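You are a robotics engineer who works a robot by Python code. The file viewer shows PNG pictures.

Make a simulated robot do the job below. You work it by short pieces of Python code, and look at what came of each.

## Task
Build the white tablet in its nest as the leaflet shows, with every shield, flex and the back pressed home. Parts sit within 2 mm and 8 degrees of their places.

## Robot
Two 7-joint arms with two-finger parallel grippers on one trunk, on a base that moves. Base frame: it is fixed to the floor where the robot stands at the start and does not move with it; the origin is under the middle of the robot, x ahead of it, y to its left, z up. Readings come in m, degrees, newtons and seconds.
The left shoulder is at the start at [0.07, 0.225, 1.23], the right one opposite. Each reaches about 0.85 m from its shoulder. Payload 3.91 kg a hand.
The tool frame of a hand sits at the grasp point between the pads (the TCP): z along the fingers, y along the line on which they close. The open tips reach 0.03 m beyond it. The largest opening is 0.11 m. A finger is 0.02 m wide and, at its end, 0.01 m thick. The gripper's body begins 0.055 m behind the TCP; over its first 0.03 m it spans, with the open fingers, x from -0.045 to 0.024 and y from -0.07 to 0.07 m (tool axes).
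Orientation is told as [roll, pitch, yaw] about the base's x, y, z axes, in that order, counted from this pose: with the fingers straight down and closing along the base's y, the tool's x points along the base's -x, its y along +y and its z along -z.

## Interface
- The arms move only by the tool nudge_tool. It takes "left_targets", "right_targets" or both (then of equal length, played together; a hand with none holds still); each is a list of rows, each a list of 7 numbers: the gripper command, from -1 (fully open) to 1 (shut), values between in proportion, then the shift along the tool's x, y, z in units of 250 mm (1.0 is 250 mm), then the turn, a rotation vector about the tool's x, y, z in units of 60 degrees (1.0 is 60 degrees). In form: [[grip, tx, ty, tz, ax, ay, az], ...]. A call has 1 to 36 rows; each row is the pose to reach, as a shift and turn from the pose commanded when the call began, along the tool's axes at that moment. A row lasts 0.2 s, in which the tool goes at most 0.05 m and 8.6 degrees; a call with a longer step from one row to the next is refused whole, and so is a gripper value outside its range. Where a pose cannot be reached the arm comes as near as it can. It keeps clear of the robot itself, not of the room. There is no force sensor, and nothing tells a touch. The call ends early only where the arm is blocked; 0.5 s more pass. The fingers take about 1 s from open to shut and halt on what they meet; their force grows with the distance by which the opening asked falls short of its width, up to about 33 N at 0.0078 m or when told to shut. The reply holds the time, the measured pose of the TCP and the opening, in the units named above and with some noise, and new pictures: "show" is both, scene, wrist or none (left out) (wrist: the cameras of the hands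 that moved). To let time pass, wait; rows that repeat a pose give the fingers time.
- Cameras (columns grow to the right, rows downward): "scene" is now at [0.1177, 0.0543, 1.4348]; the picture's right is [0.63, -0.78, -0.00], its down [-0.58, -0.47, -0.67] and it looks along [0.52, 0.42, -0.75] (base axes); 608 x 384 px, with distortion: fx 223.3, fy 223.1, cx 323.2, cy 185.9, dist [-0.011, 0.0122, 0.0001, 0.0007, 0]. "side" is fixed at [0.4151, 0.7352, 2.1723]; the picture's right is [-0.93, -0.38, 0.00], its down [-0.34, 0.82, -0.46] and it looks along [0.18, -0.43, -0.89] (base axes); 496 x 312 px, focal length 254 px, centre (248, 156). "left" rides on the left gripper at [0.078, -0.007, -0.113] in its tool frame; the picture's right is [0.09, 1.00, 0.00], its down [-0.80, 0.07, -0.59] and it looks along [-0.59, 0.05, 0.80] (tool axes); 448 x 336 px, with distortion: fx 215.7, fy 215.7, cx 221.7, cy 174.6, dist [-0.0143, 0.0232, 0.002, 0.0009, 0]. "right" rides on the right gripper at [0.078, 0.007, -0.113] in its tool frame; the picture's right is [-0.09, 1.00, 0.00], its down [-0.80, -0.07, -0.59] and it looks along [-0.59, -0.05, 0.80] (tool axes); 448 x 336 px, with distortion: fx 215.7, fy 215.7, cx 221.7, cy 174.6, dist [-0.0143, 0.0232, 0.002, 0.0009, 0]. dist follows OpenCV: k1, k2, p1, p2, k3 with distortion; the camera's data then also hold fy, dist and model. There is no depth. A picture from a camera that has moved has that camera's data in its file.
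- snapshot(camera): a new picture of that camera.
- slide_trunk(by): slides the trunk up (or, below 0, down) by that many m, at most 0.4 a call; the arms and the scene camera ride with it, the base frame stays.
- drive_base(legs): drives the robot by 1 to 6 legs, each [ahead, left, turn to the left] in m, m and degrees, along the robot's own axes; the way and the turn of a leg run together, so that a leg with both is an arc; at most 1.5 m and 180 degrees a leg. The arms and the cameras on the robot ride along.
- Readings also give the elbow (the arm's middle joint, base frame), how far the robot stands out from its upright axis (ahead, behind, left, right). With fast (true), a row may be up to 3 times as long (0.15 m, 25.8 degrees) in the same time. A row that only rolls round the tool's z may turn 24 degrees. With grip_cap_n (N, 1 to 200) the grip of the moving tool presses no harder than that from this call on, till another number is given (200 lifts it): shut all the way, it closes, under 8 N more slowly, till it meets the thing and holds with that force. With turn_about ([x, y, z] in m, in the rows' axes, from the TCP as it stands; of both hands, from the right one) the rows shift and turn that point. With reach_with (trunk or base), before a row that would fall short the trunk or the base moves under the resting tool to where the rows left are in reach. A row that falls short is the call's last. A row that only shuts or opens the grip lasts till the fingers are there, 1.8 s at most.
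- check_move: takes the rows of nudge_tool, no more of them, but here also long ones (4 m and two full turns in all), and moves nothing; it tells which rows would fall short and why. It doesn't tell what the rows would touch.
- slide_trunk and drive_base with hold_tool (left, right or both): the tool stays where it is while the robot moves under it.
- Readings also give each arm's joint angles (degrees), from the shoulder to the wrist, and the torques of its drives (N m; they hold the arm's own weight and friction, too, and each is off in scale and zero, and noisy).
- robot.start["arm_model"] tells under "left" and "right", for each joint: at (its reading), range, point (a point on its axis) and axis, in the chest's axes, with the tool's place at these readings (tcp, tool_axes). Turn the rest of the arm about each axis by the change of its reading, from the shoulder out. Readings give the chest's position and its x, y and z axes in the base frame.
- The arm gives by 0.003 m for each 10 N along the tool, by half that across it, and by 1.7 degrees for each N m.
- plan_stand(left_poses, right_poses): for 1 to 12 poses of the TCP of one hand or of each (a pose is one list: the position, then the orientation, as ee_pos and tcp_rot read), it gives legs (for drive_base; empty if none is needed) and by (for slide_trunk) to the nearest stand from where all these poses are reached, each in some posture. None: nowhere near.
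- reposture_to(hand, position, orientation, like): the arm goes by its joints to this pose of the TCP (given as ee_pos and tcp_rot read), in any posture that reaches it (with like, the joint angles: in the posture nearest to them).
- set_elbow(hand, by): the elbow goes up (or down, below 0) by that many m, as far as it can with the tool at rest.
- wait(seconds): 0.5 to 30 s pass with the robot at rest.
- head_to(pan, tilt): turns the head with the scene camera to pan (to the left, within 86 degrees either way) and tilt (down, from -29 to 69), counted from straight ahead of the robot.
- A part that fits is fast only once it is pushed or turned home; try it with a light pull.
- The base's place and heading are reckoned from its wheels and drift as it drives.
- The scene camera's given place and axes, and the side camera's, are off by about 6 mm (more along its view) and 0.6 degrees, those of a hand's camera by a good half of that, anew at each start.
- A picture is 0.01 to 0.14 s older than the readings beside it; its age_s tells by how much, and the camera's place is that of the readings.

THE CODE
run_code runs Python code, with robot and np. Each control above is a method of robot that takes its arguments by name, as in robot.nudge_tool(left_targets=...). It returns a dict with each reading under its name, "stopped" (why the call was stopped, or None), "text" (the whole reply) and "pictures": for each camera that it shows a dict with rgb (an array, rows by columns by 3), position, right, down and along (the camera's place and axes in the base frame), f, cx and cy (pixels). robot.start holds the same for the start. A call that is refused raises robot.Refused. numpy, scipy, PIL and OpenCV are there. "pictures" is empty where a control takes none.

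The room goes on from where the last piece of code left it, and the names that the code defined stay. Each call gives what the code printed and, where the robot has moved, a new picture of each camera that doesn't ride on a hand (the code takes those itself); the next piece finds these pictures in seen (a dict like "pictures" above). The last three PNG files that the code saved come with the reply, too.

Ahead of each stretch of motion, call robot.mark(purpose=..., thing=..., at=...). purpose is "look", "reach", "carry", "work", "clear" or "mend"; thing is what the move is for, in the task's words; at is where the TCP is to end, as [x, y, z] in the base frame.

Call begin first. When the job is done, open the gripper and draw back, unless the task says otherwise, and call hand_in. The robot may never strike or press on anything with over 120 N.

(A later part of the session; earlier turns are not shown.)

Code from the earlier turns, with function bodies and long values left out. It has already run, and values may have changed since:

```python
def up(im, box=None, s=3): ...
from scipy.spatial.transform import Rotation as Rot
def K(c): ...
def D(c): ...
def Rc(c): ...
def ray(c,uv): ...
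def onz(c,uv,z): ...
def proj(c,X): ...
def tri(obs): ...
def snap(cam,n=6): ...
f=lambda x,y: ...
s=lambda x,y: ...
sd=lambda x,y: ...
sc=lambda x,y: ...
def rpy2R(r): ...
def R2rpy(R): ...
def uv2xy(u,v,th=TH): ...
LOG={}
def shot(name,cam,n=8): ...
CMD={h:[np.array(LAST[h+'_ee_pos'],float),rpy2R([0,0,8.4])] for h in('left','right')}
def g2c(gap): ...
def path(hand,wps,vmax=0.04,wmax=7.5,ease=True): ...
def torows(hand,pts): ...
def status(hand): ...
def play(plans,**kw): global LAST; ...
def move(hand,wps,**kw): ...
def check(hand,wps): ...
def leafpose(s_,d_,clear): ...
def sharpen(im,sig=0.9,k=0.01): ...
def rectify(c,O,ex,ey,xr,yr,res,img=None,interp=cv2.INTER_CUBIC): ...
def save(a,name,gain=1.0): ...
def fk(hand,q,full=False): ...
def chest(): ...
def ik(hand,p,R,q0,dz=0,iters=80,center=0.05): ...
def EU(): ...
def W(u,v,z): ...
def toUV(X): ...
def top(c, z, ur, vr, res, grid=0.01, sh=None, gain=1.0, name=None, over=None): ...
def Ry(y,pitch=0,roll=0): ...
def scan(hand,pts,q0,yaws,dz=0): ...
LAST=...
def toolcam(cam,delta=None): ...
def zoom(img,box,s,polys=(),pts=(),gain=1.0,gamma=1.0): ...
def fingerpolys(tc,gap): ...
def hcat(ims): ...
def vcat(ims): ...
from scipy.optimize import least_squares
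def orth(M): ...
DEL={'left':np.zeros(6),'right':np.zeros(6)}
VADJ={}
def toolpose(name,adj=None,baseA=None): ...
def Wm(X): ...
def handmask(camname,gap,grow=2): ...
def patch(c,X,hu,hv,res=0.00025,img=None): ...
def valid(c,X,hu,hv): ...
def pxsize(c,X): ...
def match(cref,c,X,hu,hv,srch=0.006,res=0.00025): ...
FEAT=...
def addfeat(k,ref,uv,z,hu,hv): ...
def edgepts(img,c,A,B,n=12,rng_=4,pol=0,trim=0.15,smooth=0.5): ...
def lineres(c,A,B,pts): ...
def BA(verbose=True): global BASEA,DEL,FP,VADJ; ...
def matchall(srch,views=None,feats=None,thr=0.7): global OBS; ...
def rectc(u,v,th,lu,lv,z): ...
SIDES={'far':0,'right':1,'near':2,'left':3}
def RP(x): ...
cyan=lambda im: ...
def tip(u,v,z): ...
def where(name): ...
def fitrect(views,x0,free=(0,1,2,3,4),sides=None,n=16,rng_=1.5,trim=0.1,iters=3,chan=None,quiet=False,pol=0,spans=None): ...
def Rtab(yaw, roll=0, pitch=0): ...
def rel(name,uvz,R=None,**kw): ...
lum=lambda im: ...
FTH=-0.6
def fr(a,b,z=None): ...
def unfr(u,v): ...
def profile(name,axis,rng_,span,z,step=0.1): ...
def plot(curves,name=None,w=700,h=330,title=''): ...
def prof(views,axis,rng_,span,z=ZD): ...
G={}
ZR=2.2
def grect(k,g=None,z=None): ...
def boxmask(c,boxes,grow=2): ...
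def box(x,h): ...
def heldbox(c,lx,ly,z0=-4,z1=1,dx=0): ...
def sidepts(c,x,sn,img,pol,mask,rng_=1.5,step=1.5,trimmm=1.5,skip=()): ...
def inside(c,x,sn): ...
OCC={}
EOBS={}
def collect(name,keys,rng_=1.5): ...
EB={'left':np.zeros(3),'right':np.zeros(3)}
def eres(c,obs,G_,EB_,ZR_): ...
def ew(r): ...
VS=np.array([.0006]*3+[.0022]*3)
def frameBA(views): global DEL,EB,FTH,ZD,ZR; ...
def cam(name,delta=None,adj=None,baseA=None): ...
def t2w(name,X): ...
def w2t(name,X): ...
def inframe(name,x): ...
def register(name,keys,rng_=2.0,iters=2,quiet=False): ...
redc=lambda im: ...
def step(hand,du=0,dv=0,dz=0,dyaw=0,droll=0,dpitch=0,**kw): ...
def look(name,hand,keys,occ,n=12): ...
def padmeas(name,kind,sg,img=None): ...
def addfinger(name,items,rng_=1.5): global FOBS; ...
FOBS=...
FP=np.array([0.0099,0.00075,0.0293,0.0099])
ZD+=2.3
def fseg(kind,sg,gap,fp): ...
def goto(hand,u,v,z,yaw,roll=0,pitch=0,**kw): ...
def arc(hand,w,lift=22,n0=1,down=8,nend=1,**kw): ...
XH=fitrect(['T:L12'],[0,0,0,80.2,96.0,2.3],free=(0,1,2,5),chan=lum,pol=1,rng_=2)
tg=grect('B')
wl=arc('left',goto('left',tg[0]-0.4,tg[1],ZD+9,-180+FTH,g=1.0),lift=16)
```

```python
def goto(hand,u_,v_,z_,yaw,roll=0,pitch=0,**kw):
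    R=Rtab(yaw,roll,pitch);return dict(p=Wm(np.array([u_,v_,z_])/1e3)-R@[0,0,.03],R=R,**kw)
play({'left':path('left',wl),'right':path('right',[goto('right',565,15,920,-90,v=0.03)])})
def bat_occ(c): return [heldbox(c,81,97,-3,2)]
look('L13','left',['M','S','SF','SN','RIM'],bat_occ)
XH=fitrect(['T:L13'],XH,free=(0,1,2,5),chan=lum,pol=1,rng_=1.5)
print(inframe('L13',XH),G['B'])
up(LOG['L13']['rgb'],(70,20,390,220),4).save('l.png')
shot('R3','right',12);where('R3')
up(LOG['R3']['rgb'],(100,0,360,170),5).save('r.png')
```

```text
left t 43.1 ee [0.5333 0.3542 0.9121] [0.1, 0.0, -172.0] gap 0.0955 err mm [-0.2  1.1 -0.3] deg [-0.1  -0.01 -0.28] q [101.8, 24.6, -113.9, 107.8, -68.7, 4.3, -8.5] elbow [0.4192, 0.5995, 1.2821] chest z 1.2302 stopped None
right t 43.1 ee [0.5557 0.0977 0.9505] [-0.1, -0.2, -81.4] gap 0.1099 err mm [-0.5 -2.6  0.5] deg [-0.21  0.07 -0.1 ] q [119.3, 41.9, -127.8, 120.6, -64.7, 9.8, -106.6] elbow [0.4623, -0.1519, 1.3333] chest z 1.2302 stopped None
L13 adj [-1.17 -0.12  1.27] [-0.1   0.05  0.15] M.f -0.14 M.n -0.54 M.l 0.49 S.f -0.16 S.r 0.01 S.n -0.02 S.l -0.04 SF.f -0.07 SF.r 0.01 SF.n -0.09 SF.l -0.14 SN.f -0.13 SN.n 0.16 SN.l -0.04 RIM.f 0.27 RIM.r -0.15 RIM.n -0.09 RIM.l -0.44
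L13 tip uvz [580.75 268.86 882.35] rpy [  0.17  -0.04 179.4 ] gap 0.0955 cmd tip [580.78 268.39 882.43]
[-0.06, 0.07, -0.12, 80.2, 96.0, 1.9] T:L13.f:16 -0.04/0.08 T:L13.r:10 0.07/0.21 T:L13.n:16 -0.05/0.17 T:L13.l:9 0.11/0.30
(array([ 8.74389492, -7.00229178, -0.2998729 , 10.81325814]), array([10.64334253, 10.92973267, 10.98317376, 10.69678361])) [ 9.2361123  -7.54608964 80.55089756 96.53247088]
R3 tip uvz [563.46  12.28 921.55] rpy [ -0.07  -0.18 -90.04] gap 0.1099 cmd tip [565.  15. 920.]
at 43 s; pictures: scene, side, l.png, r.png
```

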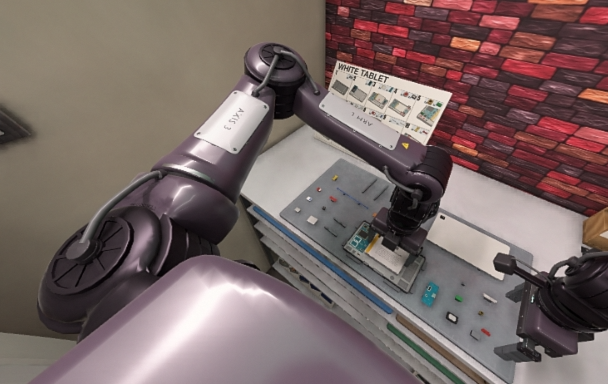

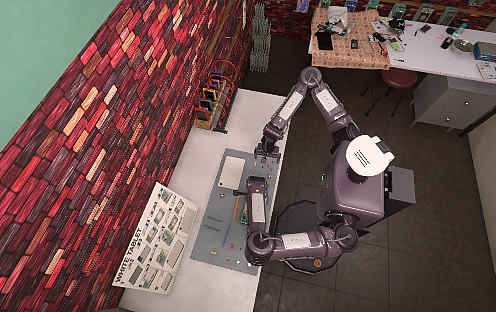

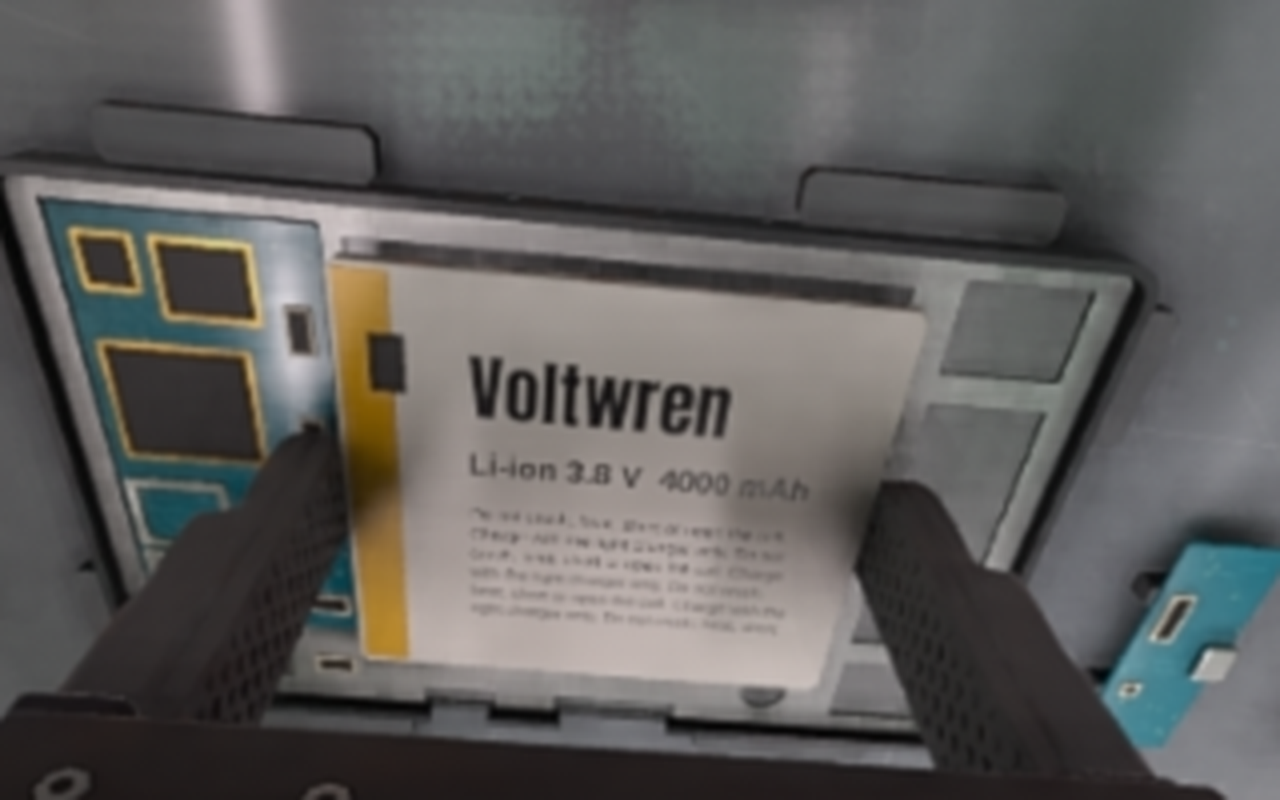

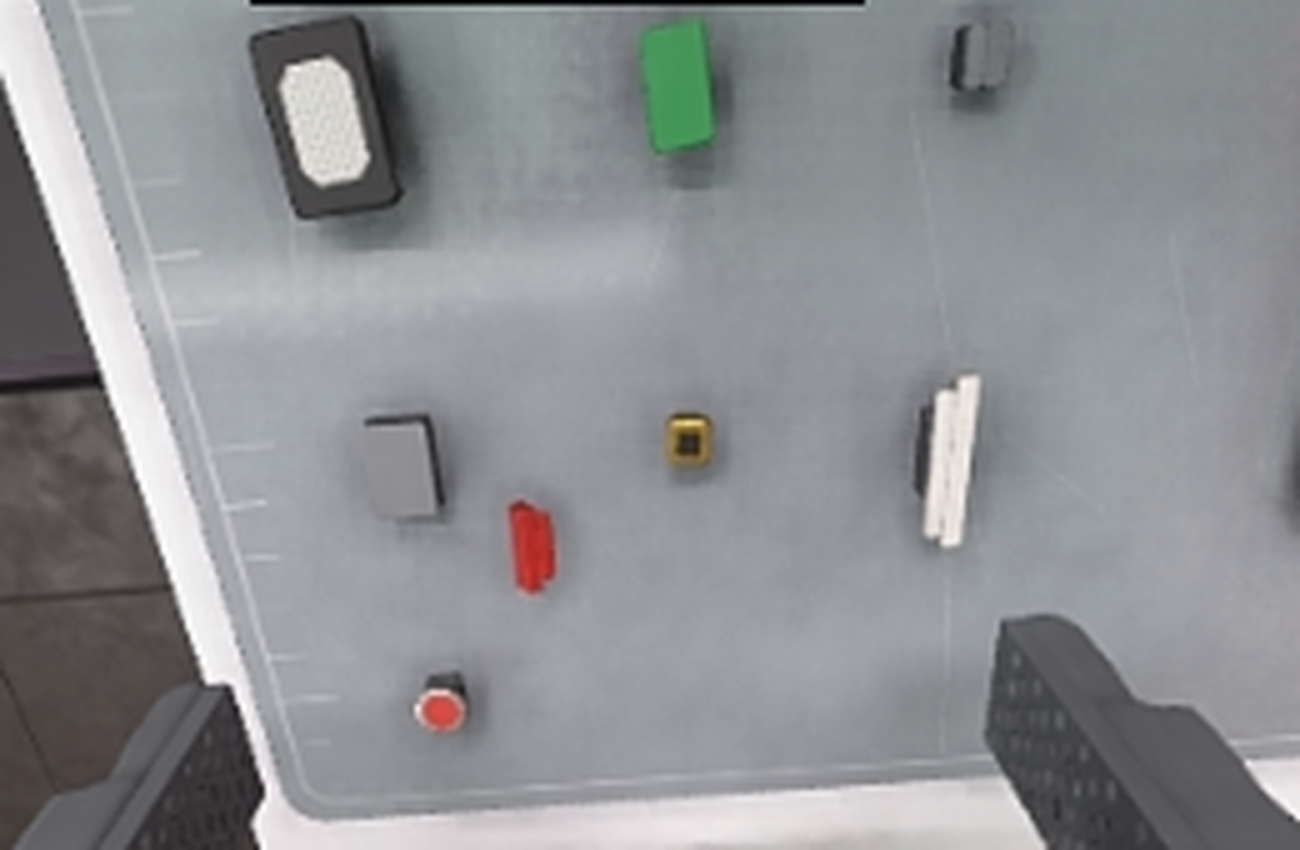

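```python
GZ={}
def grect(k,g=None,z=None):
    g=G[k] if g is None else g
    return np.array([*fr(g[0],g[1]),FTH,g[2],g[3],ZD+GZ.get(k,0) if z is None else z])
def eres(c,obs,G_,EB_,ZR_):
    r=[];b=EB_[c['cam']]
    for k,sn,pts,t in obs:
        g=G_[k].copy()
        if k=='RIM': g[2:]+=2*b[2];z=ZD+(ZR_ if t<0 else 0)
        elif k in GZ: z=ZD+GZ[k]
        else: g[2:]+=2*b[0];z=ZD-(b[1] if t>0 else 0)
        Cx=Wm(RP(grect(k,g,z)));i=SIDES[sn];r.append(lineres(c,Cx[i],Cx[i+1],pts))
    return r
register('L9',['B','J','RIM']);register('L13',['B','S','SF','SN','RIM'])
for k,x in {'cB':[8.23,6.12,20.6,24.5],'cM':[31.13,-1.95,11.4,14.4],'cS':[33.2,13.9,7.7,7.7]}.items():
    x0=[*fr(G['M'][0]+x[0]-.5,G['M'][1]+x[1]),FTH,x[2],x[3],ZD]
    y=fitrect(['L9','L13'],x0,chan=lum,pol=-1,rng_=2,free=(0,1,3,4,5));print(unfr(y[0],y[1])-G['M'][:2]-x[:2],y[5]-ZD)
    G[k]=np.r_[unfr(y[0],y[1]),y[3],y[4]];GZ[k]=y[5]-ZD
for X in[(15,8),(-12,0),(25,35)]:
    print(match(cam('T:L12'),cam('T:L13'),np.array([X[0],X[1],2.3])/1e3,.008,.012 if X[1]<30 else .007,srch=.002))
```

```text
L9 adj [ 0.05 -0.67  0.19] [-0.24  0.02  0.09] B.f -0.01 B.n -0.06 B.l -0.23 J.f -0.03 J.n 0.01 J.l -0.02 RIM.f -0.05 RIM.n -0.10 RIM.l 0.14
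L13 adj [-1.08 -0.41  0.94] [-0.05  0.28  0.08] B.f -0.14 S.f -0.16 S.r 0.03 S.n -0.01 S.l 0.03 SF.f -0.01 SF.r 0.06 SF.n -0.10 SF.l -0.07 SN.f -0.13 SN.n 0.15 SN.l 0.04 RIM.f 0.26 RIM.r -0.10 RIM.n -0.12 RIM.l -0.07
[589.63, 347.68, -0.42, 20.6, 24.48, 872.04] L9.f:16 -0.12/0.08 L9.r:16 -0.05/0.10 L9.n:16 -0.07/0.14 L9.l:16 -0.09/0.10 L13.f:16 0.13/0.05 L13.r:12 0.09/0.04 L13.n:10 0.19/0.08 L13.l:16 0.11/0.06
[-0.45447654 -0.59558098] -1.3946243431290668
[612.59, 339.46, -0.42, 11.47, 14.49, 872.0] L9.f:16 -0.15/0.06 L9.r:16 -0.05/0.07 L9.n:16 -0.03/0.05 L9.l:16 -0.11/0.09 L13.f:16 0.11/0.06 L13.r:16 0.02/0.07 L13.n:16 0.01/0.06 L13.l:16 0.08/0.04
[-0.33864106 -0.57913892] -1.43166182204709
[614.75, 355.4, -0.42, 7.61, 7.54, 872.0] L9.f:16 -0.17/0.03 L9.r:16 -0.03/0.03 L9.n:16 0.01/0.03 L9.l:16 -0.15/0.10 L13.f:16 0.19/0.07 L13.r:16 0.02/0.05 L13.n:16 0.02/0.13 L13.l:16 0.13/0.04
[-0.35740318 -0.47821474] -1.4294836321133744
(array([ 0.00011185, -0.00000234,  0.        ]), np.float32(0.98264754))
(array([0.00004723, 0.0000069 , 0.        ]), np.float32(0.49633077))
(array([ 0.00016608, -0.00002882,  0.        ]), np.float32(0.9597084))
at 43 s; pictures: none, as the robot has not moved
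```

```python
def frameBA(views,fixcam=False,verbose=False):
    global FTH,ZD,ZR,EB,DEL
    ks=[k for k in G if any(o[0]==k for v in views for o in EOBS[v])];zs=[k for k in ks if k in GZ]
    x0=np.r_[FTH,ZD,ZR,EB['left'],EB['right'],DEL['left']*1e3,DEL['right']*1e3,np.concatenate([G[k] for k in ks]),np.concatenate([VADJ.get(v,np.zeros(6))*1e3 for v in views]),[GZ[k] for k in zs]]
    o=21+4*len(ks);o2=o+6*len(views)
    def un(x): return {'left':x[3:6],'right':x[6:9]},{'left':x[9:15]/1e3,'right':x[15:21]/1e3},{k:x[21+4*i:25+4*i] for i,k in enumerate(ks)},{v:x[o+6*i:o+6*i+6]/1e3 for i,v in enumerate(views)}
    def res(x,split=False):
        global FTH,ZD
        FTH,ZD=x[0],x[1];eb,d,g,va=un(x);r=[];info={}
        for i,k in enumerate(zs): GZ[k]=x[o2+i]
        for v in views:
            e=eres(cam(v,d[LOG[v]['cam']],va[v]),EOBS[v],g,eb,x[2]);r+=[ew(e),va[v]/VS*(0.4 if v.startswith('B_') else 1)]
            if split: info[v]=' '.join('%s.%s %.2f'%(ob[0],ob[1][0],np.median(q)) for ob,q in zip(EOBS[v],e) if abs(np.median(q))>.15)
        tcs={h:toolcam(h,d[h]) for h in d}
        for h,kind,sg,gap,pts,nm in FOBS: r.append(lineres(tcs[h],*fseg(kind,sg,gap,FP),pts[::3])/0.35)
        for h in d: r+=[d[h]/([.004]*3+[.006]*3),eb[h]/[.15,.5,.15]]
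        r.append((x[21:o]-x0[21:o])*0.2);r.append((x[o2:]-x0[o2:])*0.2)
        if fixcam: r.append((x[9:21]-x0[9:21])*100)
        return info if split else np.concatenate(r)
    s_=least_squares(res,x0,loss='soft_l1',f_scale=1.0,x_scale=1.0,max_nfev=8)
    info=res(s_.x,True);EB,DEL,g,va=un(s_.x);ZR=s_.x[2];G.update(g);VADJ.update(va)
    print('FTH %.2f ZD %.2f ZR %.2f'%(FTH,ZD,ZR),{h:(EB[h].round(2).tolist(),(DEL[h][:3]*1e3).round(2).tolist(),np.degrees(DEL[h][3:]).round(2).tolist()) for h in EB})
    print({k:G[k].round(2).tolist() for k in ks},{k:round(float(GZ[k]),2) for k in zs})
    if verbose:
        for v in views: print(v,(VADJ[v][:3]*1e3).round(2),np.degrees(VADJ[v][3:]).round(2),info[v])
VS=np.array([.0008]*3+[.0022]*3)
CH=['cB','cM','cS']
OCC['L9']=lambda c:[]
collect('L9',['B','J','RIM']+CH,1.2);collect('L13',['B','S','SF','SN','RIM']+CH,1.2)
FV=['B_left','B_right','R1','R2','L1','L5','L9','L13']
frameBA(FV,verbose=True)
XH=fitrect(['T:L13'],[0,0,0,80.1,96,2.3],free=(0,1,2),chan=lum,pol=1,rng_=1.5)
print(inframe('L13',XH),G['B'])
vcat([hcat([prof(['L13','R1'],'a',(44,62),(-85,-68)),prof(['L13','L9','R1'],'b',(82,100),(30,48))]),hcat([prof(['L13','R1'],'b',(-98,-82),(37,49)),prof(['L13','R1'],'a',(25,40),(-84,-68))])]).save('r.png')
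```

```text
FTH -0.49 ZD 872.97 ZR 1.80 {'left': ([0.02, 0.21, -0.03], [0.25, -0.02, 1.98], [-0.07, -0.41, 0.09]), 'right': ([-0.01, -0.27, 0.03], [-1.84, -1.1, -1.17], [-0.25, -0.23, -0.0])}
{'M': [9.47, 66.39, 84.76, 44.61], 'B': [9.4, -7.59, 80.77, 96.81], 'SF': [43.5, -75.53, 16.81, 22.7], 'S': [1.46, -75.52, 56.78, 22.75], 'SN': [-40.51, -75.51, 16.79, 22.67], 'J': [-43.44, 80.39, 9.73, 14.71], 'X': [-43.47, 64.29, 7.6, 8.01], 'RIM': [1.4, 0.19, 107.29, 184.69], 'cB': [17.21, 72.1, 20.61, 24.53], 'cM': [40.25, 64.05, 11.49, 14.53], 'cS': [42.28, 80.04, 7.61, 7.56]} {'cB': -1.19, 'cM': -1.27, 'cS': -1.22}
B_left [0.47 1.44 4.4 ] [ 0.17 -0.03 -0.03] M.f 0.16 M.l 0.27 B.l 0.15 SF.f 0.19 SN.n 0.18 X.r -0.63 X.n 0.17 RIM.l -0.32
B_right [-1.98 -0.72 -0.68] [ 0.06 -0.33 -0.05] M.f 0.45 B.l 0.22 SN.n 0.21 J.n 0.20
R1 [ 0.08  0.9  -0.2 ] [-0.07 -0.01  0.06] 
R2 [0.09 0.01 0.25] [ 0.    0.   -0.03] 
L1 [ 0.05 -0.47 -0.89] [ 0.01  0.03 -0.03] M.l 0.21 B.n 0.22 J.n -0.16 X.n 0.16 RIM.l -0.24
L5 [ 0.3   0.37 -0.11] [ 0.03 -0.05 -0.11] M.l -0.18
L9 [ 0.18 -0.33 -0.15] [-0.34  0.01  0.06] RIM.l 0.16
L13 [-0.79 -0.36  0.99] [0.05 0.14 0.07] cB.n 0.17
[0.11, 0.12, -0.09, 80.1, 96.0, 2.3] T:L13.f:16 -0.01/0.06 T:L13.r:10 0.18/0.20 T:L13.n:16 -0.01/0.18 T:L13.l:9 0.27/0.42
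(array([ 9.2324952 , -7.15274653, -0.27920996, 11.40458568]), array([11.31262312, 11.34303673, 11.49654823, 11.46613463])) [ 9.40388671 -7.59279855 80.77497036 96.80558444]
at 43 s; pictures: r.png
```

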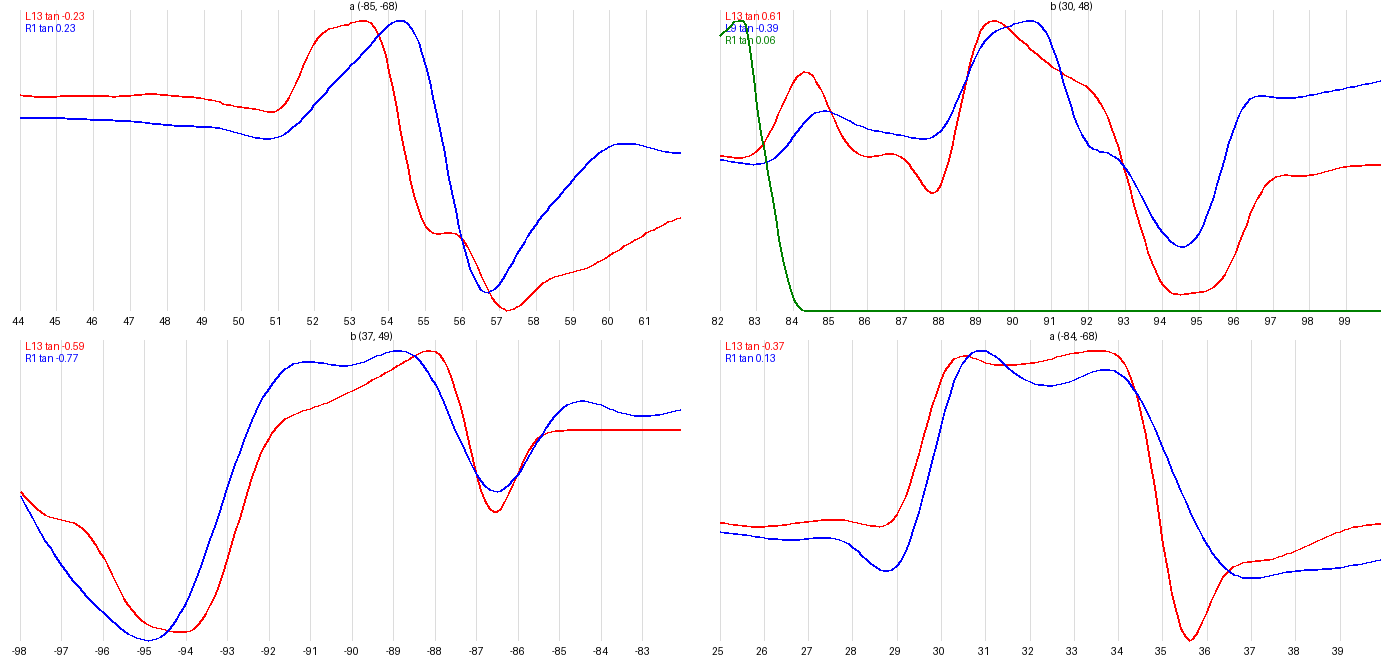

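```python
move('left',[step('left',0.15,-0.45,-6.4,0.28,n=2,hold=2)])
look('L14','left',['B','S','SF','SN','RIM']+CH,bat_occ)
print(inframe('L14',XH),G['B'],LOG['L13']['last']['left_joint torques'],LAST['left_joint torques'])
print(match(cam('T:L13'),cam('T:L14'),np.array([15,8,2.3])/1e3,.008,.012,srch=.002))
up(LOG['L14']['rgb'],(100,50,360,200),5).save('l.png')
```

```text
left t 43.9 ee [0.5347 0.3542 0.9058] [0.0, -0.1, -171.6] gap 0.0955 err mm [ 1.   1.5 -0.2] deg [-0.01  0.1  -0.16] q [101.0, 24.2, -114.2, 107.1, -68.3, 3.8, -8.3] elbow [0.4222, 0.5971, 1.2776] chest z 1.2302 stopped None
L14 adj [ 0.48  0.14 -0.49] [0.06 0.16 0.1 ] S.f -0.09 S.r -0.01 S.n -0.05 S.l 0.00 SF.f 0.05 SF.r 0.04 SF.n -0.01 SF.l 0.02 SN.f -0.15 SN.n -0.04 SN.l 0.03 RIM.f 0.08 RIM.r -0.03 RIM.n -0.01 RIM.l -0.05 cB.f 0.05 cB.r 0.07 cB.n 0.16 cB.l 0.06 cM.f 0.02 cM.r 0.05 cM.n -0.07 cM.l 0.01 cS.f 0.10 cS.r 0.06 cS.n 0.11 cS.l 0.07
L14 tip uvz [581.7  268.02 876.18] rpy [ -0.01  -0.2  179.82] gap 0.0955 cmd tip [580.93 267.94 876.03]
(array([ 9.8816142 , -7.76904532,  0.21933127,  5.51313035]), array([5.3840116 , 5.36953276, 5.64224909, 5.65672793])) [ 9.40388671 -7.59279855 80.77497036 96.80558444] [15.62, 0.23, 8.12, -0.69, 0.07, -0.16, -0.12] [15.59, 0.96, 8.74, -0.79, 0.05, -0.11, -0.12]
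(array([-0.00000016, -0.00000097,  0.        ]), np.float32(0.9994795))
at 44 s; pictures: scene, side, l.png
```

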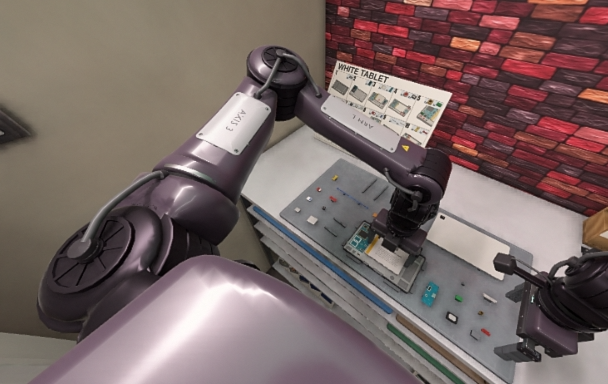

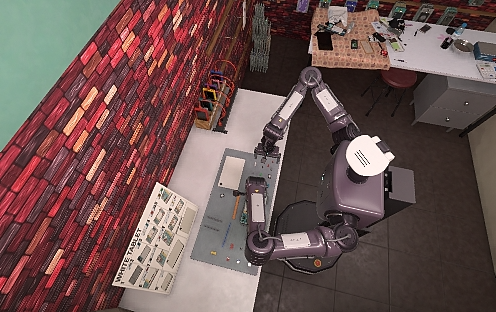

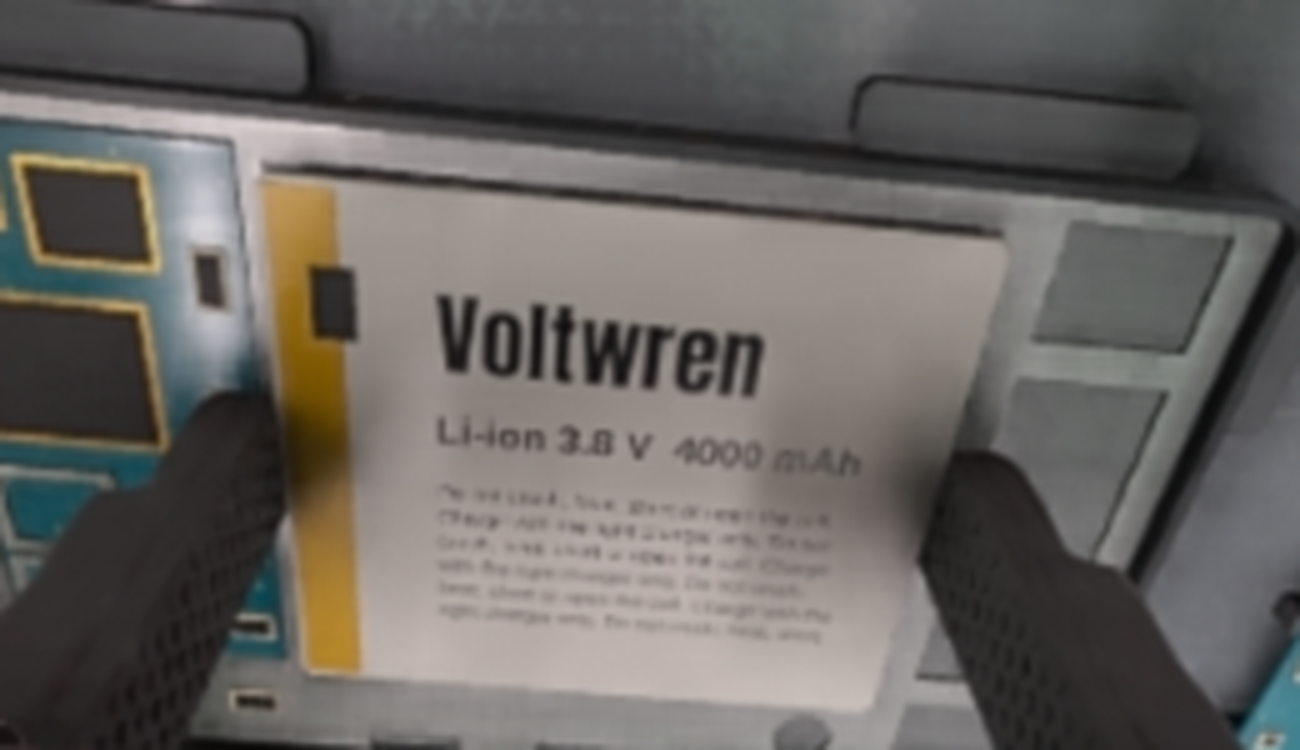

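```python
move('left',[step('left',-0.45,0.15,-3.0,-0.2,n=2,hold=2)])
look('L15','left',['B','S','SF','SN','RIM']+CH,bat_occ)
print(inframe('L15',XH),G['B'],LAST['left_joint torques'])
print(match(cam('T:L13'),cam('T:L15'),np.array([15,8,2.3])/1e3,.008,.012,srch=.002))
```

```text
left t 44.8 ee [0.5335 0.3525 0.9034] [0.0, -0.1, -171.6] gap 0.0955 err mm [ 0.2 -0.3  0.4] deg [-0.01  0.1   0.04] q [100.6, 24.0, -114.4, 107.0, -68.1, 3.4, -8.2] elbow [0.4222, 0.5973, 1.2725] chest z 1.2302 stopped None
L15 adj [-0.02  1.03 -0.08] [0.01 0.15 0.  ] S.f -0.06 S.r -0.03 S.n 0.13 S.l 0.06 SF.f 0.02 SF.r 0.01 SF.n -0.04 SF.l 0.01 SN.f -0.22 SN.n -0.13 SN.l 0.01 RIM.f 0.06 RIM.r -0.06 RIM.l -0.08 cB.f 0.05 cB.r 0.08 cB.n 0.11 cB.l 0.04 cM.f 0.03 cM.r 0.07 cM.n -0.06 cM.l 0.05 cS.f 0.10 cS.r 0.06 cS.n 0.10 cS.l 0.12
L15 tip uvz [580.96 267.5  873.17] rpy [ -0.    -0.18 179.79] gap 0.0955 cmd tip [580.48 268.09 873.03]
(array([ 9.14963235, -8.29464362,  0.19093734,  2.49963025]), array([2.37552439, 2.3751895 , 2.62373611, 2.62407101])) [ 9.40388671 -7.59279855 80.77497036 96.80558444] [15.68, -0.57, 7.99, -0.94, 0.04, -0.1, -0.07]
(array([-0.00000337,  0.00000019,  0.        ]), np.float32(0.9988484))
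at 45 s; pictures: scene, side
```

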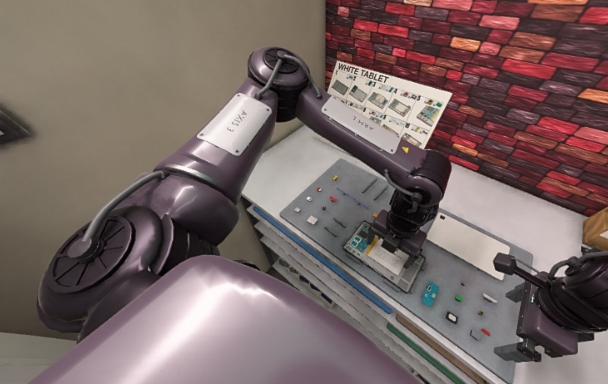

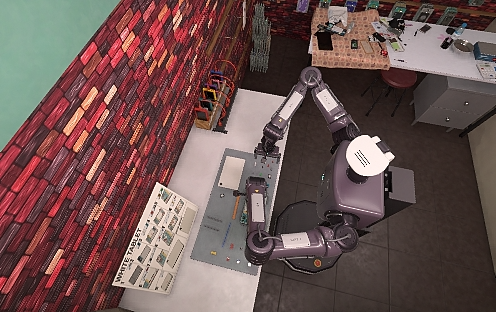

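```python
move('left',[step('left',0.15,0.6,0,-0.1),]+[dict(step('left',0.15,0.6,-1.3,-0.1),hold=2)])
look('L16','left',['B','S','SF','SN','RIM']+CH,bat_occ)
print(inframe('L16',XH),G['B'],LAST['left_joint torques'])
print(match(cam('T:L13'),cam('T:L16'),np.array([15,8,2.3])/1e3,.008,.012,srch=.002))
up(LOG['L16']['rgb'],(100,50,360,200),5).save('l.png')
```

```text
left t 45.7 ee [0.5336 0.353  0.9031] [-0.2, -0.1, -171.9] gap 0.0955 err mm [ 0.3 -0.4  1.4] deg [ 0.18  0.13 -0.16] q [100.6, 23.9, -114.5, 106.7, -68.2, 3.5, -8.8] elbow [0.4215, 0.5961, 1.2728] chest z 1.2301 stopped None
L16 adj [ 0.15 -0.28  0.43] [0.21 0.37 0.05] S.f -0.09 S.r 0.00 S.n 0.13 S.l 0.23 SF.f 0.12 SF.r 0.13 SF.n -0.00 SF.l 0.09 SN.f -0.31 SN.n -0.13 SN.l 0.26 RIM.f 0.40 RIM.r 0.02 RIM.l 0.22 cB.f -0.04 cB.r 0.15 cB.n 0.11 cB.l -0.09 cM.f -0.11 cM.r 0.09 cM.n 0.07 cM.l -0.01 cS.f 0.06 cS.r 0.15 cS.n 0.16 cS.l 0.03
L16 tip uvz [580.72 267.63 872.51] rpy [ -0.46  -0.41 179.44] gap 0.0955 cmd tip [580.63 268.69 871.73]
(array([ 8.9183197 , -8.18546512, -0.161321  ,  1.8399226 ]), array([1.93783957, 1.16634126, 1.74200564, 2.51350394])) [ 9.40388671 -7.59279855 80.77497036 96.80558444] [14.54, -0.01, 7.3, -1.24, 0.03, -0.29, -0.19]
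(array([-0.00000553, -0.00000012,  0.        ]), np.float32(0.9994026))
at 46 s; pictures: scene, side, l.png
```

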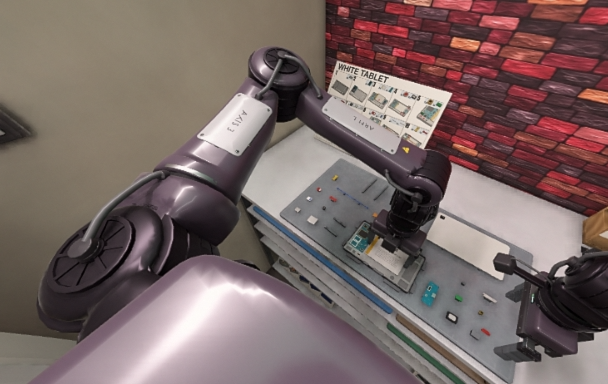

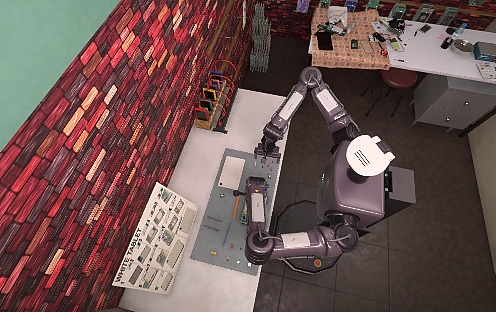

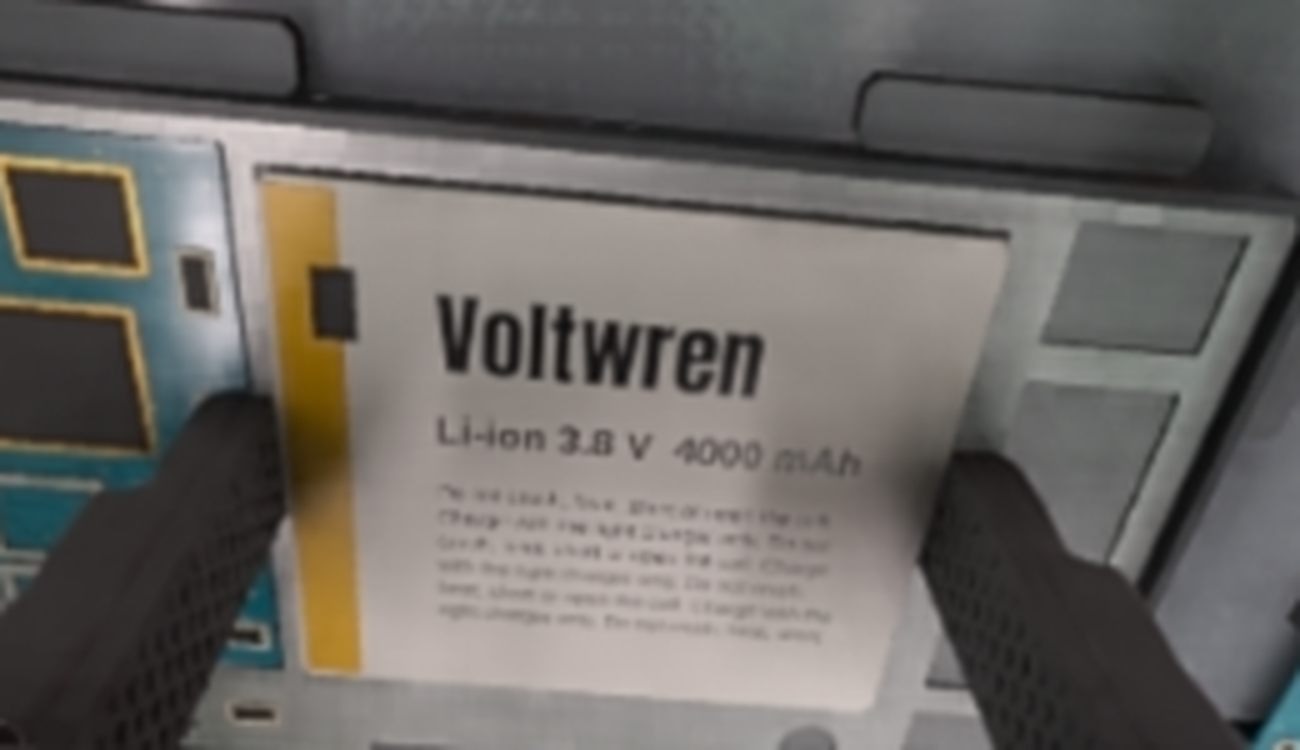

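```python
move('left',[step('left',0.2,0,1.8,0,n=1,hold=2)])
look('L17','left',['S','SF','RIM']+CH,bat_occ)
print(inframe('L17',XH),G['B'],LAST['left_joint torques'])
```

```text
left t 46.4 ee [0.5339 0.3535 0.903 ] [-0.1, -0.1, -172.0] gap 0.0955 err mm [ 0.4  0.  -0.5] deg [ 0.08  0.11 -0.26] q [100.7, 24.1, -114.4, 106.9, -68.1, 3.5, -8.9] elbow [0.4226, 0.5966, 1.2749] chest z 1.23 stopped None
L17 adj [ 0.92 -0.8  -1.68] [0.25 0.48 0.14] S.f -0.12 S.r -0.03 S.n 0.12 S.l 0.39 SF.f 0.08 SF.r 0.15 SF.n 0.04 SF.l 0.12 RIM.f 0.39 RIM.r -0.01 RIM.l 0.29 cB.f 0.01 cB.r 0.11 cB.n 0.07 cB.l -0.08 cM.f -0.14 cM.r 0.10 cM.n 0.10 cM.l -0.02 cS.f 0.06 cS.r 0.15 cS.n 0.13 cS.l 0.02
L17 tip uvz [581.06 268.   872.84] rpy [ -0.38  -0.53 179.41] gap 0.0955 cmd tip [580.83 268.69 873.53]
(array([ 9.25833759, -7.81681987, -0.18847119,  2.17092456]), array([2.11220119, 1.4841984 , 2.22964793, 2.85765072])) [ 9.40388671 -7.59279855 80.77497036 96.80558444] [15.11, 0.42, 8.2, -1.13, 0.15, -0.24, -0.2]
at 46 s; pictures: scene, side
```

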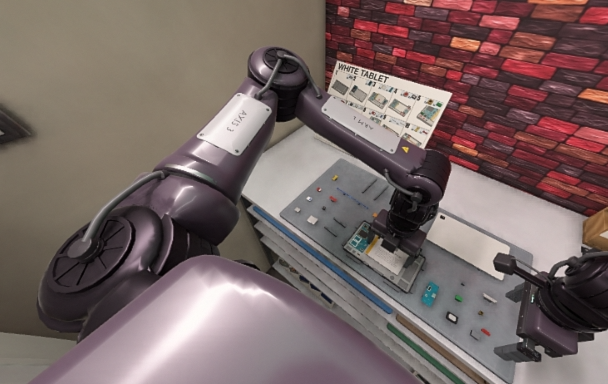

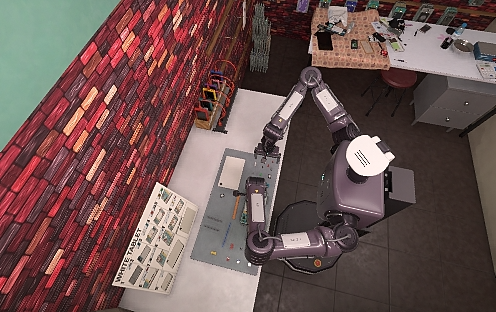

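```python
for n_ in['L14','L15','L16','L17']:
    register(n_,['S','SF','SN','RIM']);where(n_);print(inframe(n_,XH)[0].round(2))
    for k in CH:
        y=fitrect([n_],grect(k),chan=lum,pol=-1,rng_=1.5,free=(0,1),quiet=True);print('   ',k,(unfr(y[0],y[1])-G[k][:2]).round(2),end='')
    print()
hcat([top(cam(n_),ZD/1e3,(0.55,0.645),(0.29,0.38),0.00014,0.01,gain=1.3) for n_ in['L15','L17']]).save('l.png')
```

```text
L14 adj [ 0.45  0.22 -0.5 ] [-0.    0.12  0.13] S.f -0.08 S.r -0.02 S.n -0.06 S.l -0.01 SF.f 0.05 SF.r 0.04 SF.n -0.02 SF.l -0.01 SN.f -0.14 SN.n -0.06 SN.l 0.02 RIM.f 0.08 RIM.r -0.04 RIM.n 0.06 RIM.l -0.03
L14 tip uvz [581.7  268.08 876.18] rpy [  0.06  -0.17 179.84] gap 0.0955 cmd tip [580.93 267.94 876.03]
[ 9.88 -7.71  0.24  5.51]
    cB [0.03 0.01]    cM [-0.02  0.03]    cS [-0.02  0.01]
L15 adj [-0.06  1.13 -0.08] [-0.06  0.09  0.04] S.f -0.05 S.r -0.04 S.n 0.13 S.l 0.02 SF.f 0.02 SF.r 0.01 SF.n -0.05 SF.l -0.03 SN.f -0.21 SN.n -0.14 SN.l 0.00 RIM.f 0.08 RIM.r -0.07 RIM.l -0.05
L15 tip uvz [580.96 267.56 873.17] rpy [  0.08  -0.13 179.83] gap 0.0955 cmd tip [580.48 268.09 873.03]
[ 9.14 -8.23  0.23  2.5 ]
    cB [0.   0.03]    cM [-0.05  0.04]    cS [-0.04  0.  ]
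L16 adj [0.27 0.36 0.7 ] [-0.07  0.07  0.01] S.f -0.05 S.r -0.01 S.n 0.06 S.l 0.00 SF.f 0.03 SF.r 0.01 SF.n 0.00 SF.l -0.01 SN.f -0.24 SN.n -0.21 SN.l -0.05 RIM.f 0.11 RIM.r -0.07 RIM.l -0.03
L16 tip uvz [581.07 268.07 872.78] rpy [ -0.14  -0.16 179.39] gap 0.0955 cmd tip [580.63 268.69 871.73]
[ 9.25 -7.73 -0.21  2.11]
    cB [0.53 0.45]    cM [0.48 0.46]    cS [0.49 0.42]
L17 adj [ 0.99 -0.07 -1.4 ] [-0.05  0.07  0.09] S.f -0.04 S.r -0.02 S.n 0.08 S.l 0.02 SF.f 0.01 SF.r 0.05 SF.n 0.01 SF.l -0.02 SN.f -0.21 SN.n -0.11 SN.l -0.07 RIM.f 0.10 RIM.r -0.08 RIM.l -0.03
L17 tip uvz [581.43 268.52 873.12] rpy [ -0.02  -0.18 179.36] gap 0.0955 cmd tip [580.83 268.69 873.53]
[ 9.6  -7.28 -0.25  2.45]
    cB [0.53 0.51]    cM [0.53 0.54]    cS [0.51 0.51]
at 46 s; pictures: l.png
```

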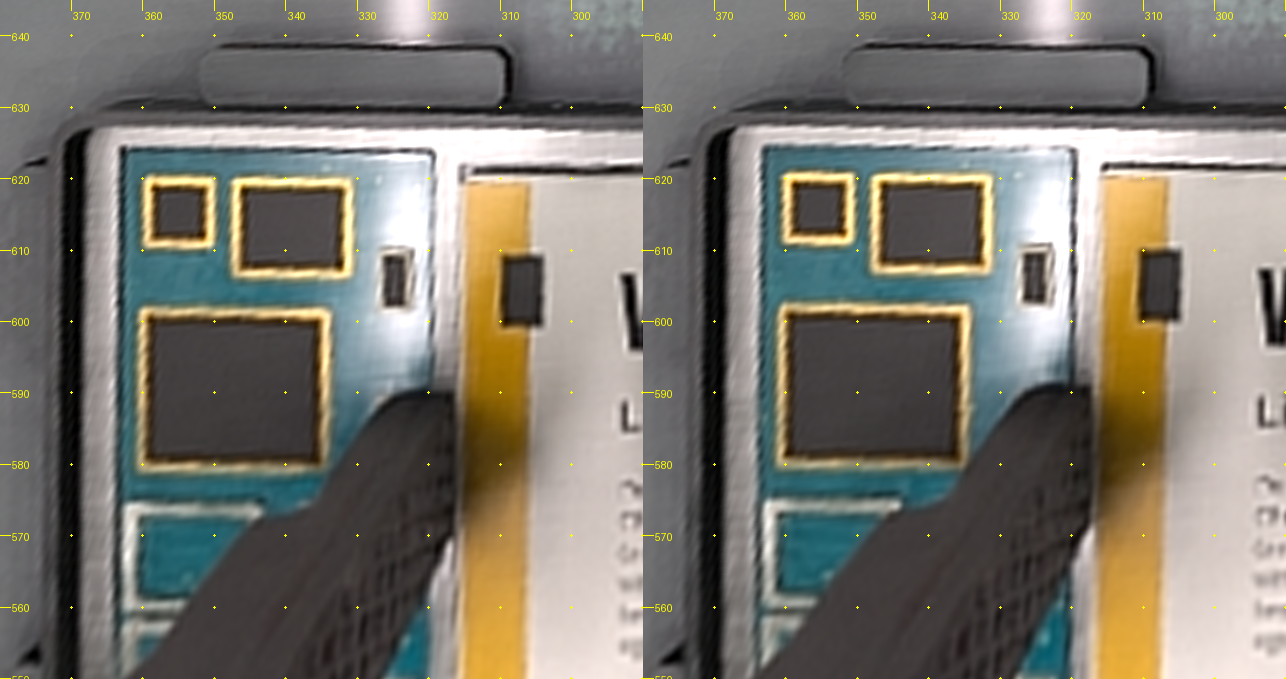

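```python
for k in CH:
    y=fitrect(['L16','L17'],grect(k),chan=lum,pol=-1,rng_=1.5,free=(0,1),quiet=True);G[k][:2]=unfr(y[0],y[1])
robot.mark(purpose='clear',thing='battery',at=list(CMD['left'][0]+[0,0,0.012]))
move('left',[step('left',-0.1,-0.2,0.3,0.2),dict(step('left',-0.1,-0.2,0.3,0.2),g=g2c(0.104),hold=3,gnow=True),step('left',0,0,12,n=2)])
look('L18','left',['S','SF','SN','RIM']+CH,lambda c:[box(grect('B',z=ZD+2),3)])
up(LOG['L18']['rgb'],(100,40,360,200),5).save('l.png')
y=fitrect(['L18'],grect('B',np.r_[G['B'][:2],80.1,96],ZD+1),chan=lum,pol=1,rng_=1.5,free=(0,1,2,5));print(unfr(y[0],y[1])-G['B'][:2],y[5]-ZD)
for X in[(15,8,.008,.012),(25,38,.007,.005),(-30,42,.007,.005)]:
    for z in(-1,0,1):
        # compare the printed label with its look in the hand
        c0=cam('T:L13');a=np.array([XH[0]+X[0],XH[1]+X[1],2.3])/1e3
        q=dict(c0);Q=Rot.from_euler('z',FTH-XH[2],degrees=True).as_matrix();o=Wm(np.array([XH[0],XH[1],2.3])/1e3);o2=Wm(fr(*G['B'][:2],ZD+z)/1e3)
        q.update(position=Q@(c0['position']-o)+o2,right=Q@c0['right'],down=Q@c0['down'],along=Q@c0['along'])
        d,sc_=match(q,cam('L18'),fr(G['B'][0]+X[0],G['B'][1]+X[1],ZD+z)/1e3,X[2],X[3],srch=.003);print(X[:2],z,None if d is None else (d*1e3).round(2),round(float(sc_),2))
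```

```text
left t 48.5 ee [0.5338 0.3545 0.916 ] [0.0, -0.1, -171.4] gap 0.1035 err mm [0.3 1.  0.5] deg [-0.01  0.1   0.34] q [101.9, 24.6, -113.3, 107.7, -69.4, 4.8, -8.1] elbow [0.4221, 0.5995, 1.2801] chest z 1.23 stopped None
L18 adj [ 1.01 -0.82 -0.16] [-0.03  0.04  0.11] S.f -0.14 S.r -0.02 S.n 0.08 S.l -0.02 SF.f -0.02 SF.r -0.00 SF.n -0.08 SF.l -0.06 SN.f -0.24 SN.n -0.16 SN.l -0.11 RIM.f -0.02 RIM.r -0.08 RIM.n -0.03 RIM.l -0.17 cB.f 0.13 cB.r 0.04 cB.n 0.22 cB.l 0.07 cM.f 0.04 cM.r -0.09 cM.n -0.06 cM.l 0.08 cS.f 0.15 cS.r 0.15 cS.n 0.05 cS.l 0.10
L18 tip uvz [581.28 268.93 885.7 ] rpy [ -0.1   -0.25 179.82] gap 0.1035 cmd tip [580.83 268.69 885.53]
[580.88, 268.55, -0.21, 80.1, 96.0, 873.62] L18.f:16 0.05/0.08 L18.r:16 -0.04/0.27 L18.n:16 0.05/0.09 L18.l:8 -1.08/0.73
[-0.46479513  0.22256674] 0.6466560309677334
(15, 8) -1 [-0.96  0.14  0.  ] 0.98
(15, 8) 0 [-0.54  0.14  0.  ] 0.98
(15, 8) 1 [-0.12  0.13  0.  ] 0.98
(25, 38) -1 [-0.97  0.67  0.  ] 0.99
(25, 38) 0 [-0.61  0.47  0.  ] 0.99
(25, 38) 1 [-0.25  0.27  0.  ] 1.0
(-30, 42) -1 [-1.87  0.41  0.  ] 0.99
(-30, 42) 0 [-1.09  0.18  0.  ] 0.99
(-30, 42) 1 [-0.3  -0.06  0.  ] 0.99
at 48 s; pictures: scene, side, l.png
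```

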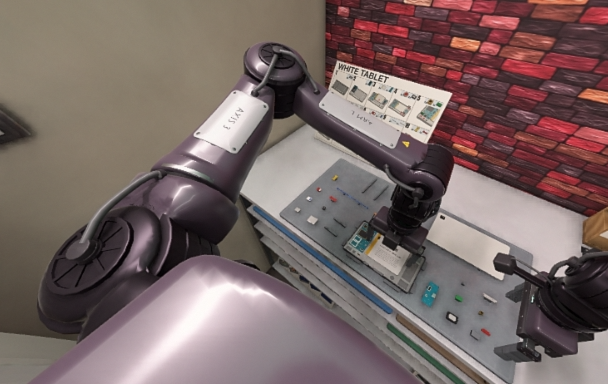

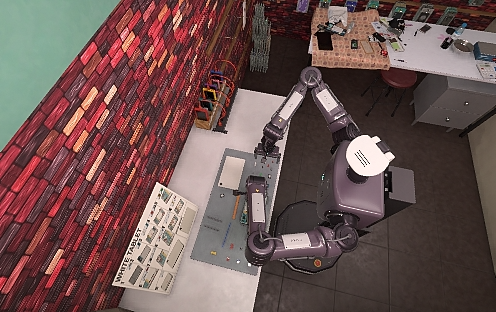

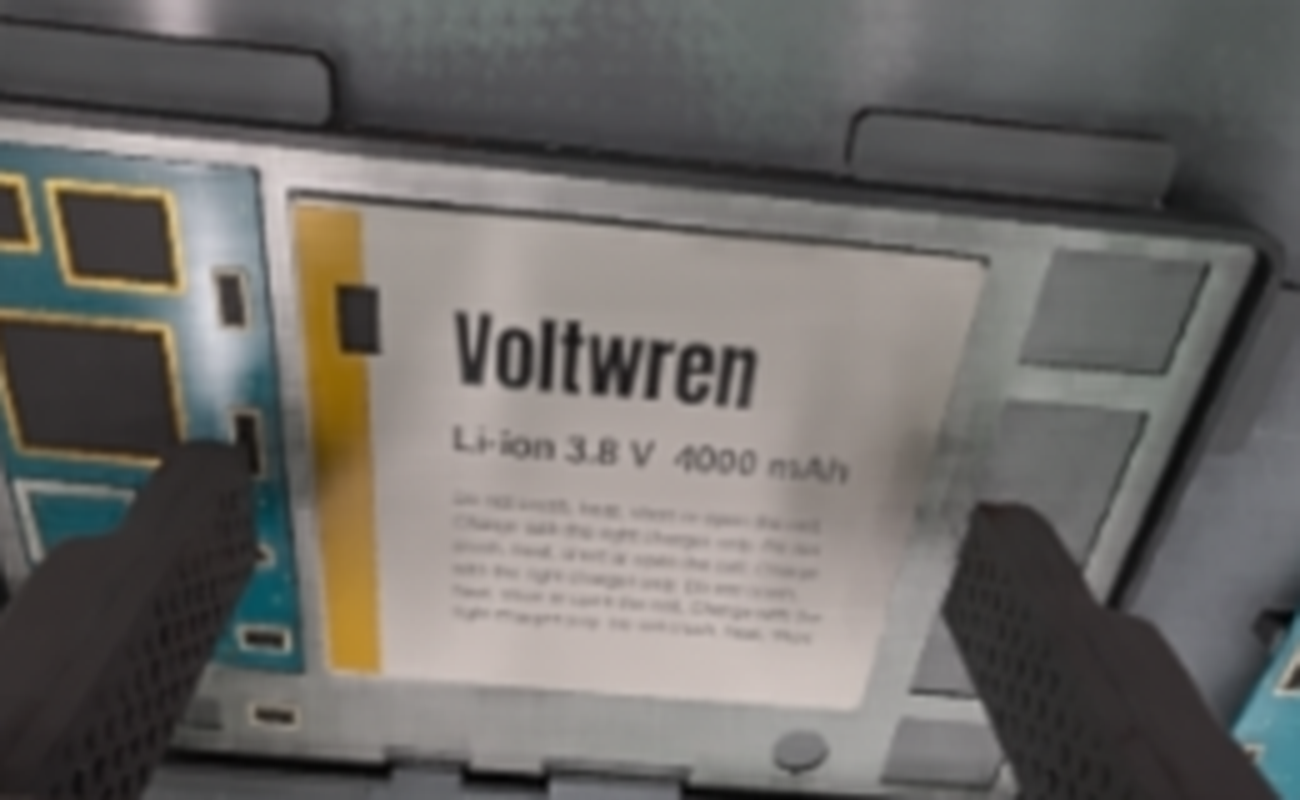

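```python
xs=fitrect(['R2'],[549,141.5,-0.8,56,22,875.8],chan=redc,pol=-1,rng_=2)
xs=fitrect(['R2','B_right'],xs,chan=redc,pol=-1,rng_=2,free=(0,1,2,3,4,5))
print(FEAT['spk2']['X'],toUV(onz(cam('R1'),[FEAT['spk2']['uv']],0.871)))
a=top(cam('R1'),0.871,(0.735,0.78),(0.225,0.27),0.0001,0.01)
b=top(cam('R3'),0.879,(0.505,0.55),(0.062,0.107),0.0001,0.01)
c_=top(cam('R3'),0.869,(0.53,0.575),(0.0,0.045),0.0001,0.01)
d_=top(cam('R3'),0.877,(0.60,0.645),(0.012,0.057),0.0001,0.01)
e_=top(cam('R3'),0.878,(0.555,0.60),(0.02,0.10),0.0001,0.01)
vcat([hcat([a,b,c_]),hcat([d_,e_])]).save('r.png')
```

```text
[549.37, 141.74, -1.65, 56.13, 22.49, 875.8] R2.f:16 0.00/0.09 R2.r:13 -0.02/0.31 R2.n:16 -0.01/0.09 R2.l:16 0.03/0.37
[549.34, 141.71, -1.81, 56.27, 22.78, 875.38] R2.f:16 0.01/0.07 R2.r:13 -0.03/0.36 R2.n:16 0.00/0.07 R2.l:16 0.20/0.36 B_right.f:16 -0.02/0.02 B_right.r:13 0.02/0.14 B_right.n:16 -0.03/0.09 B_right.l:16 -0.80/0.56
[0.75645765 0.24957345 0.87022814] [[0.7587806  0.25021316 0.871     ]]
at 48 s; pictures: r.png
```

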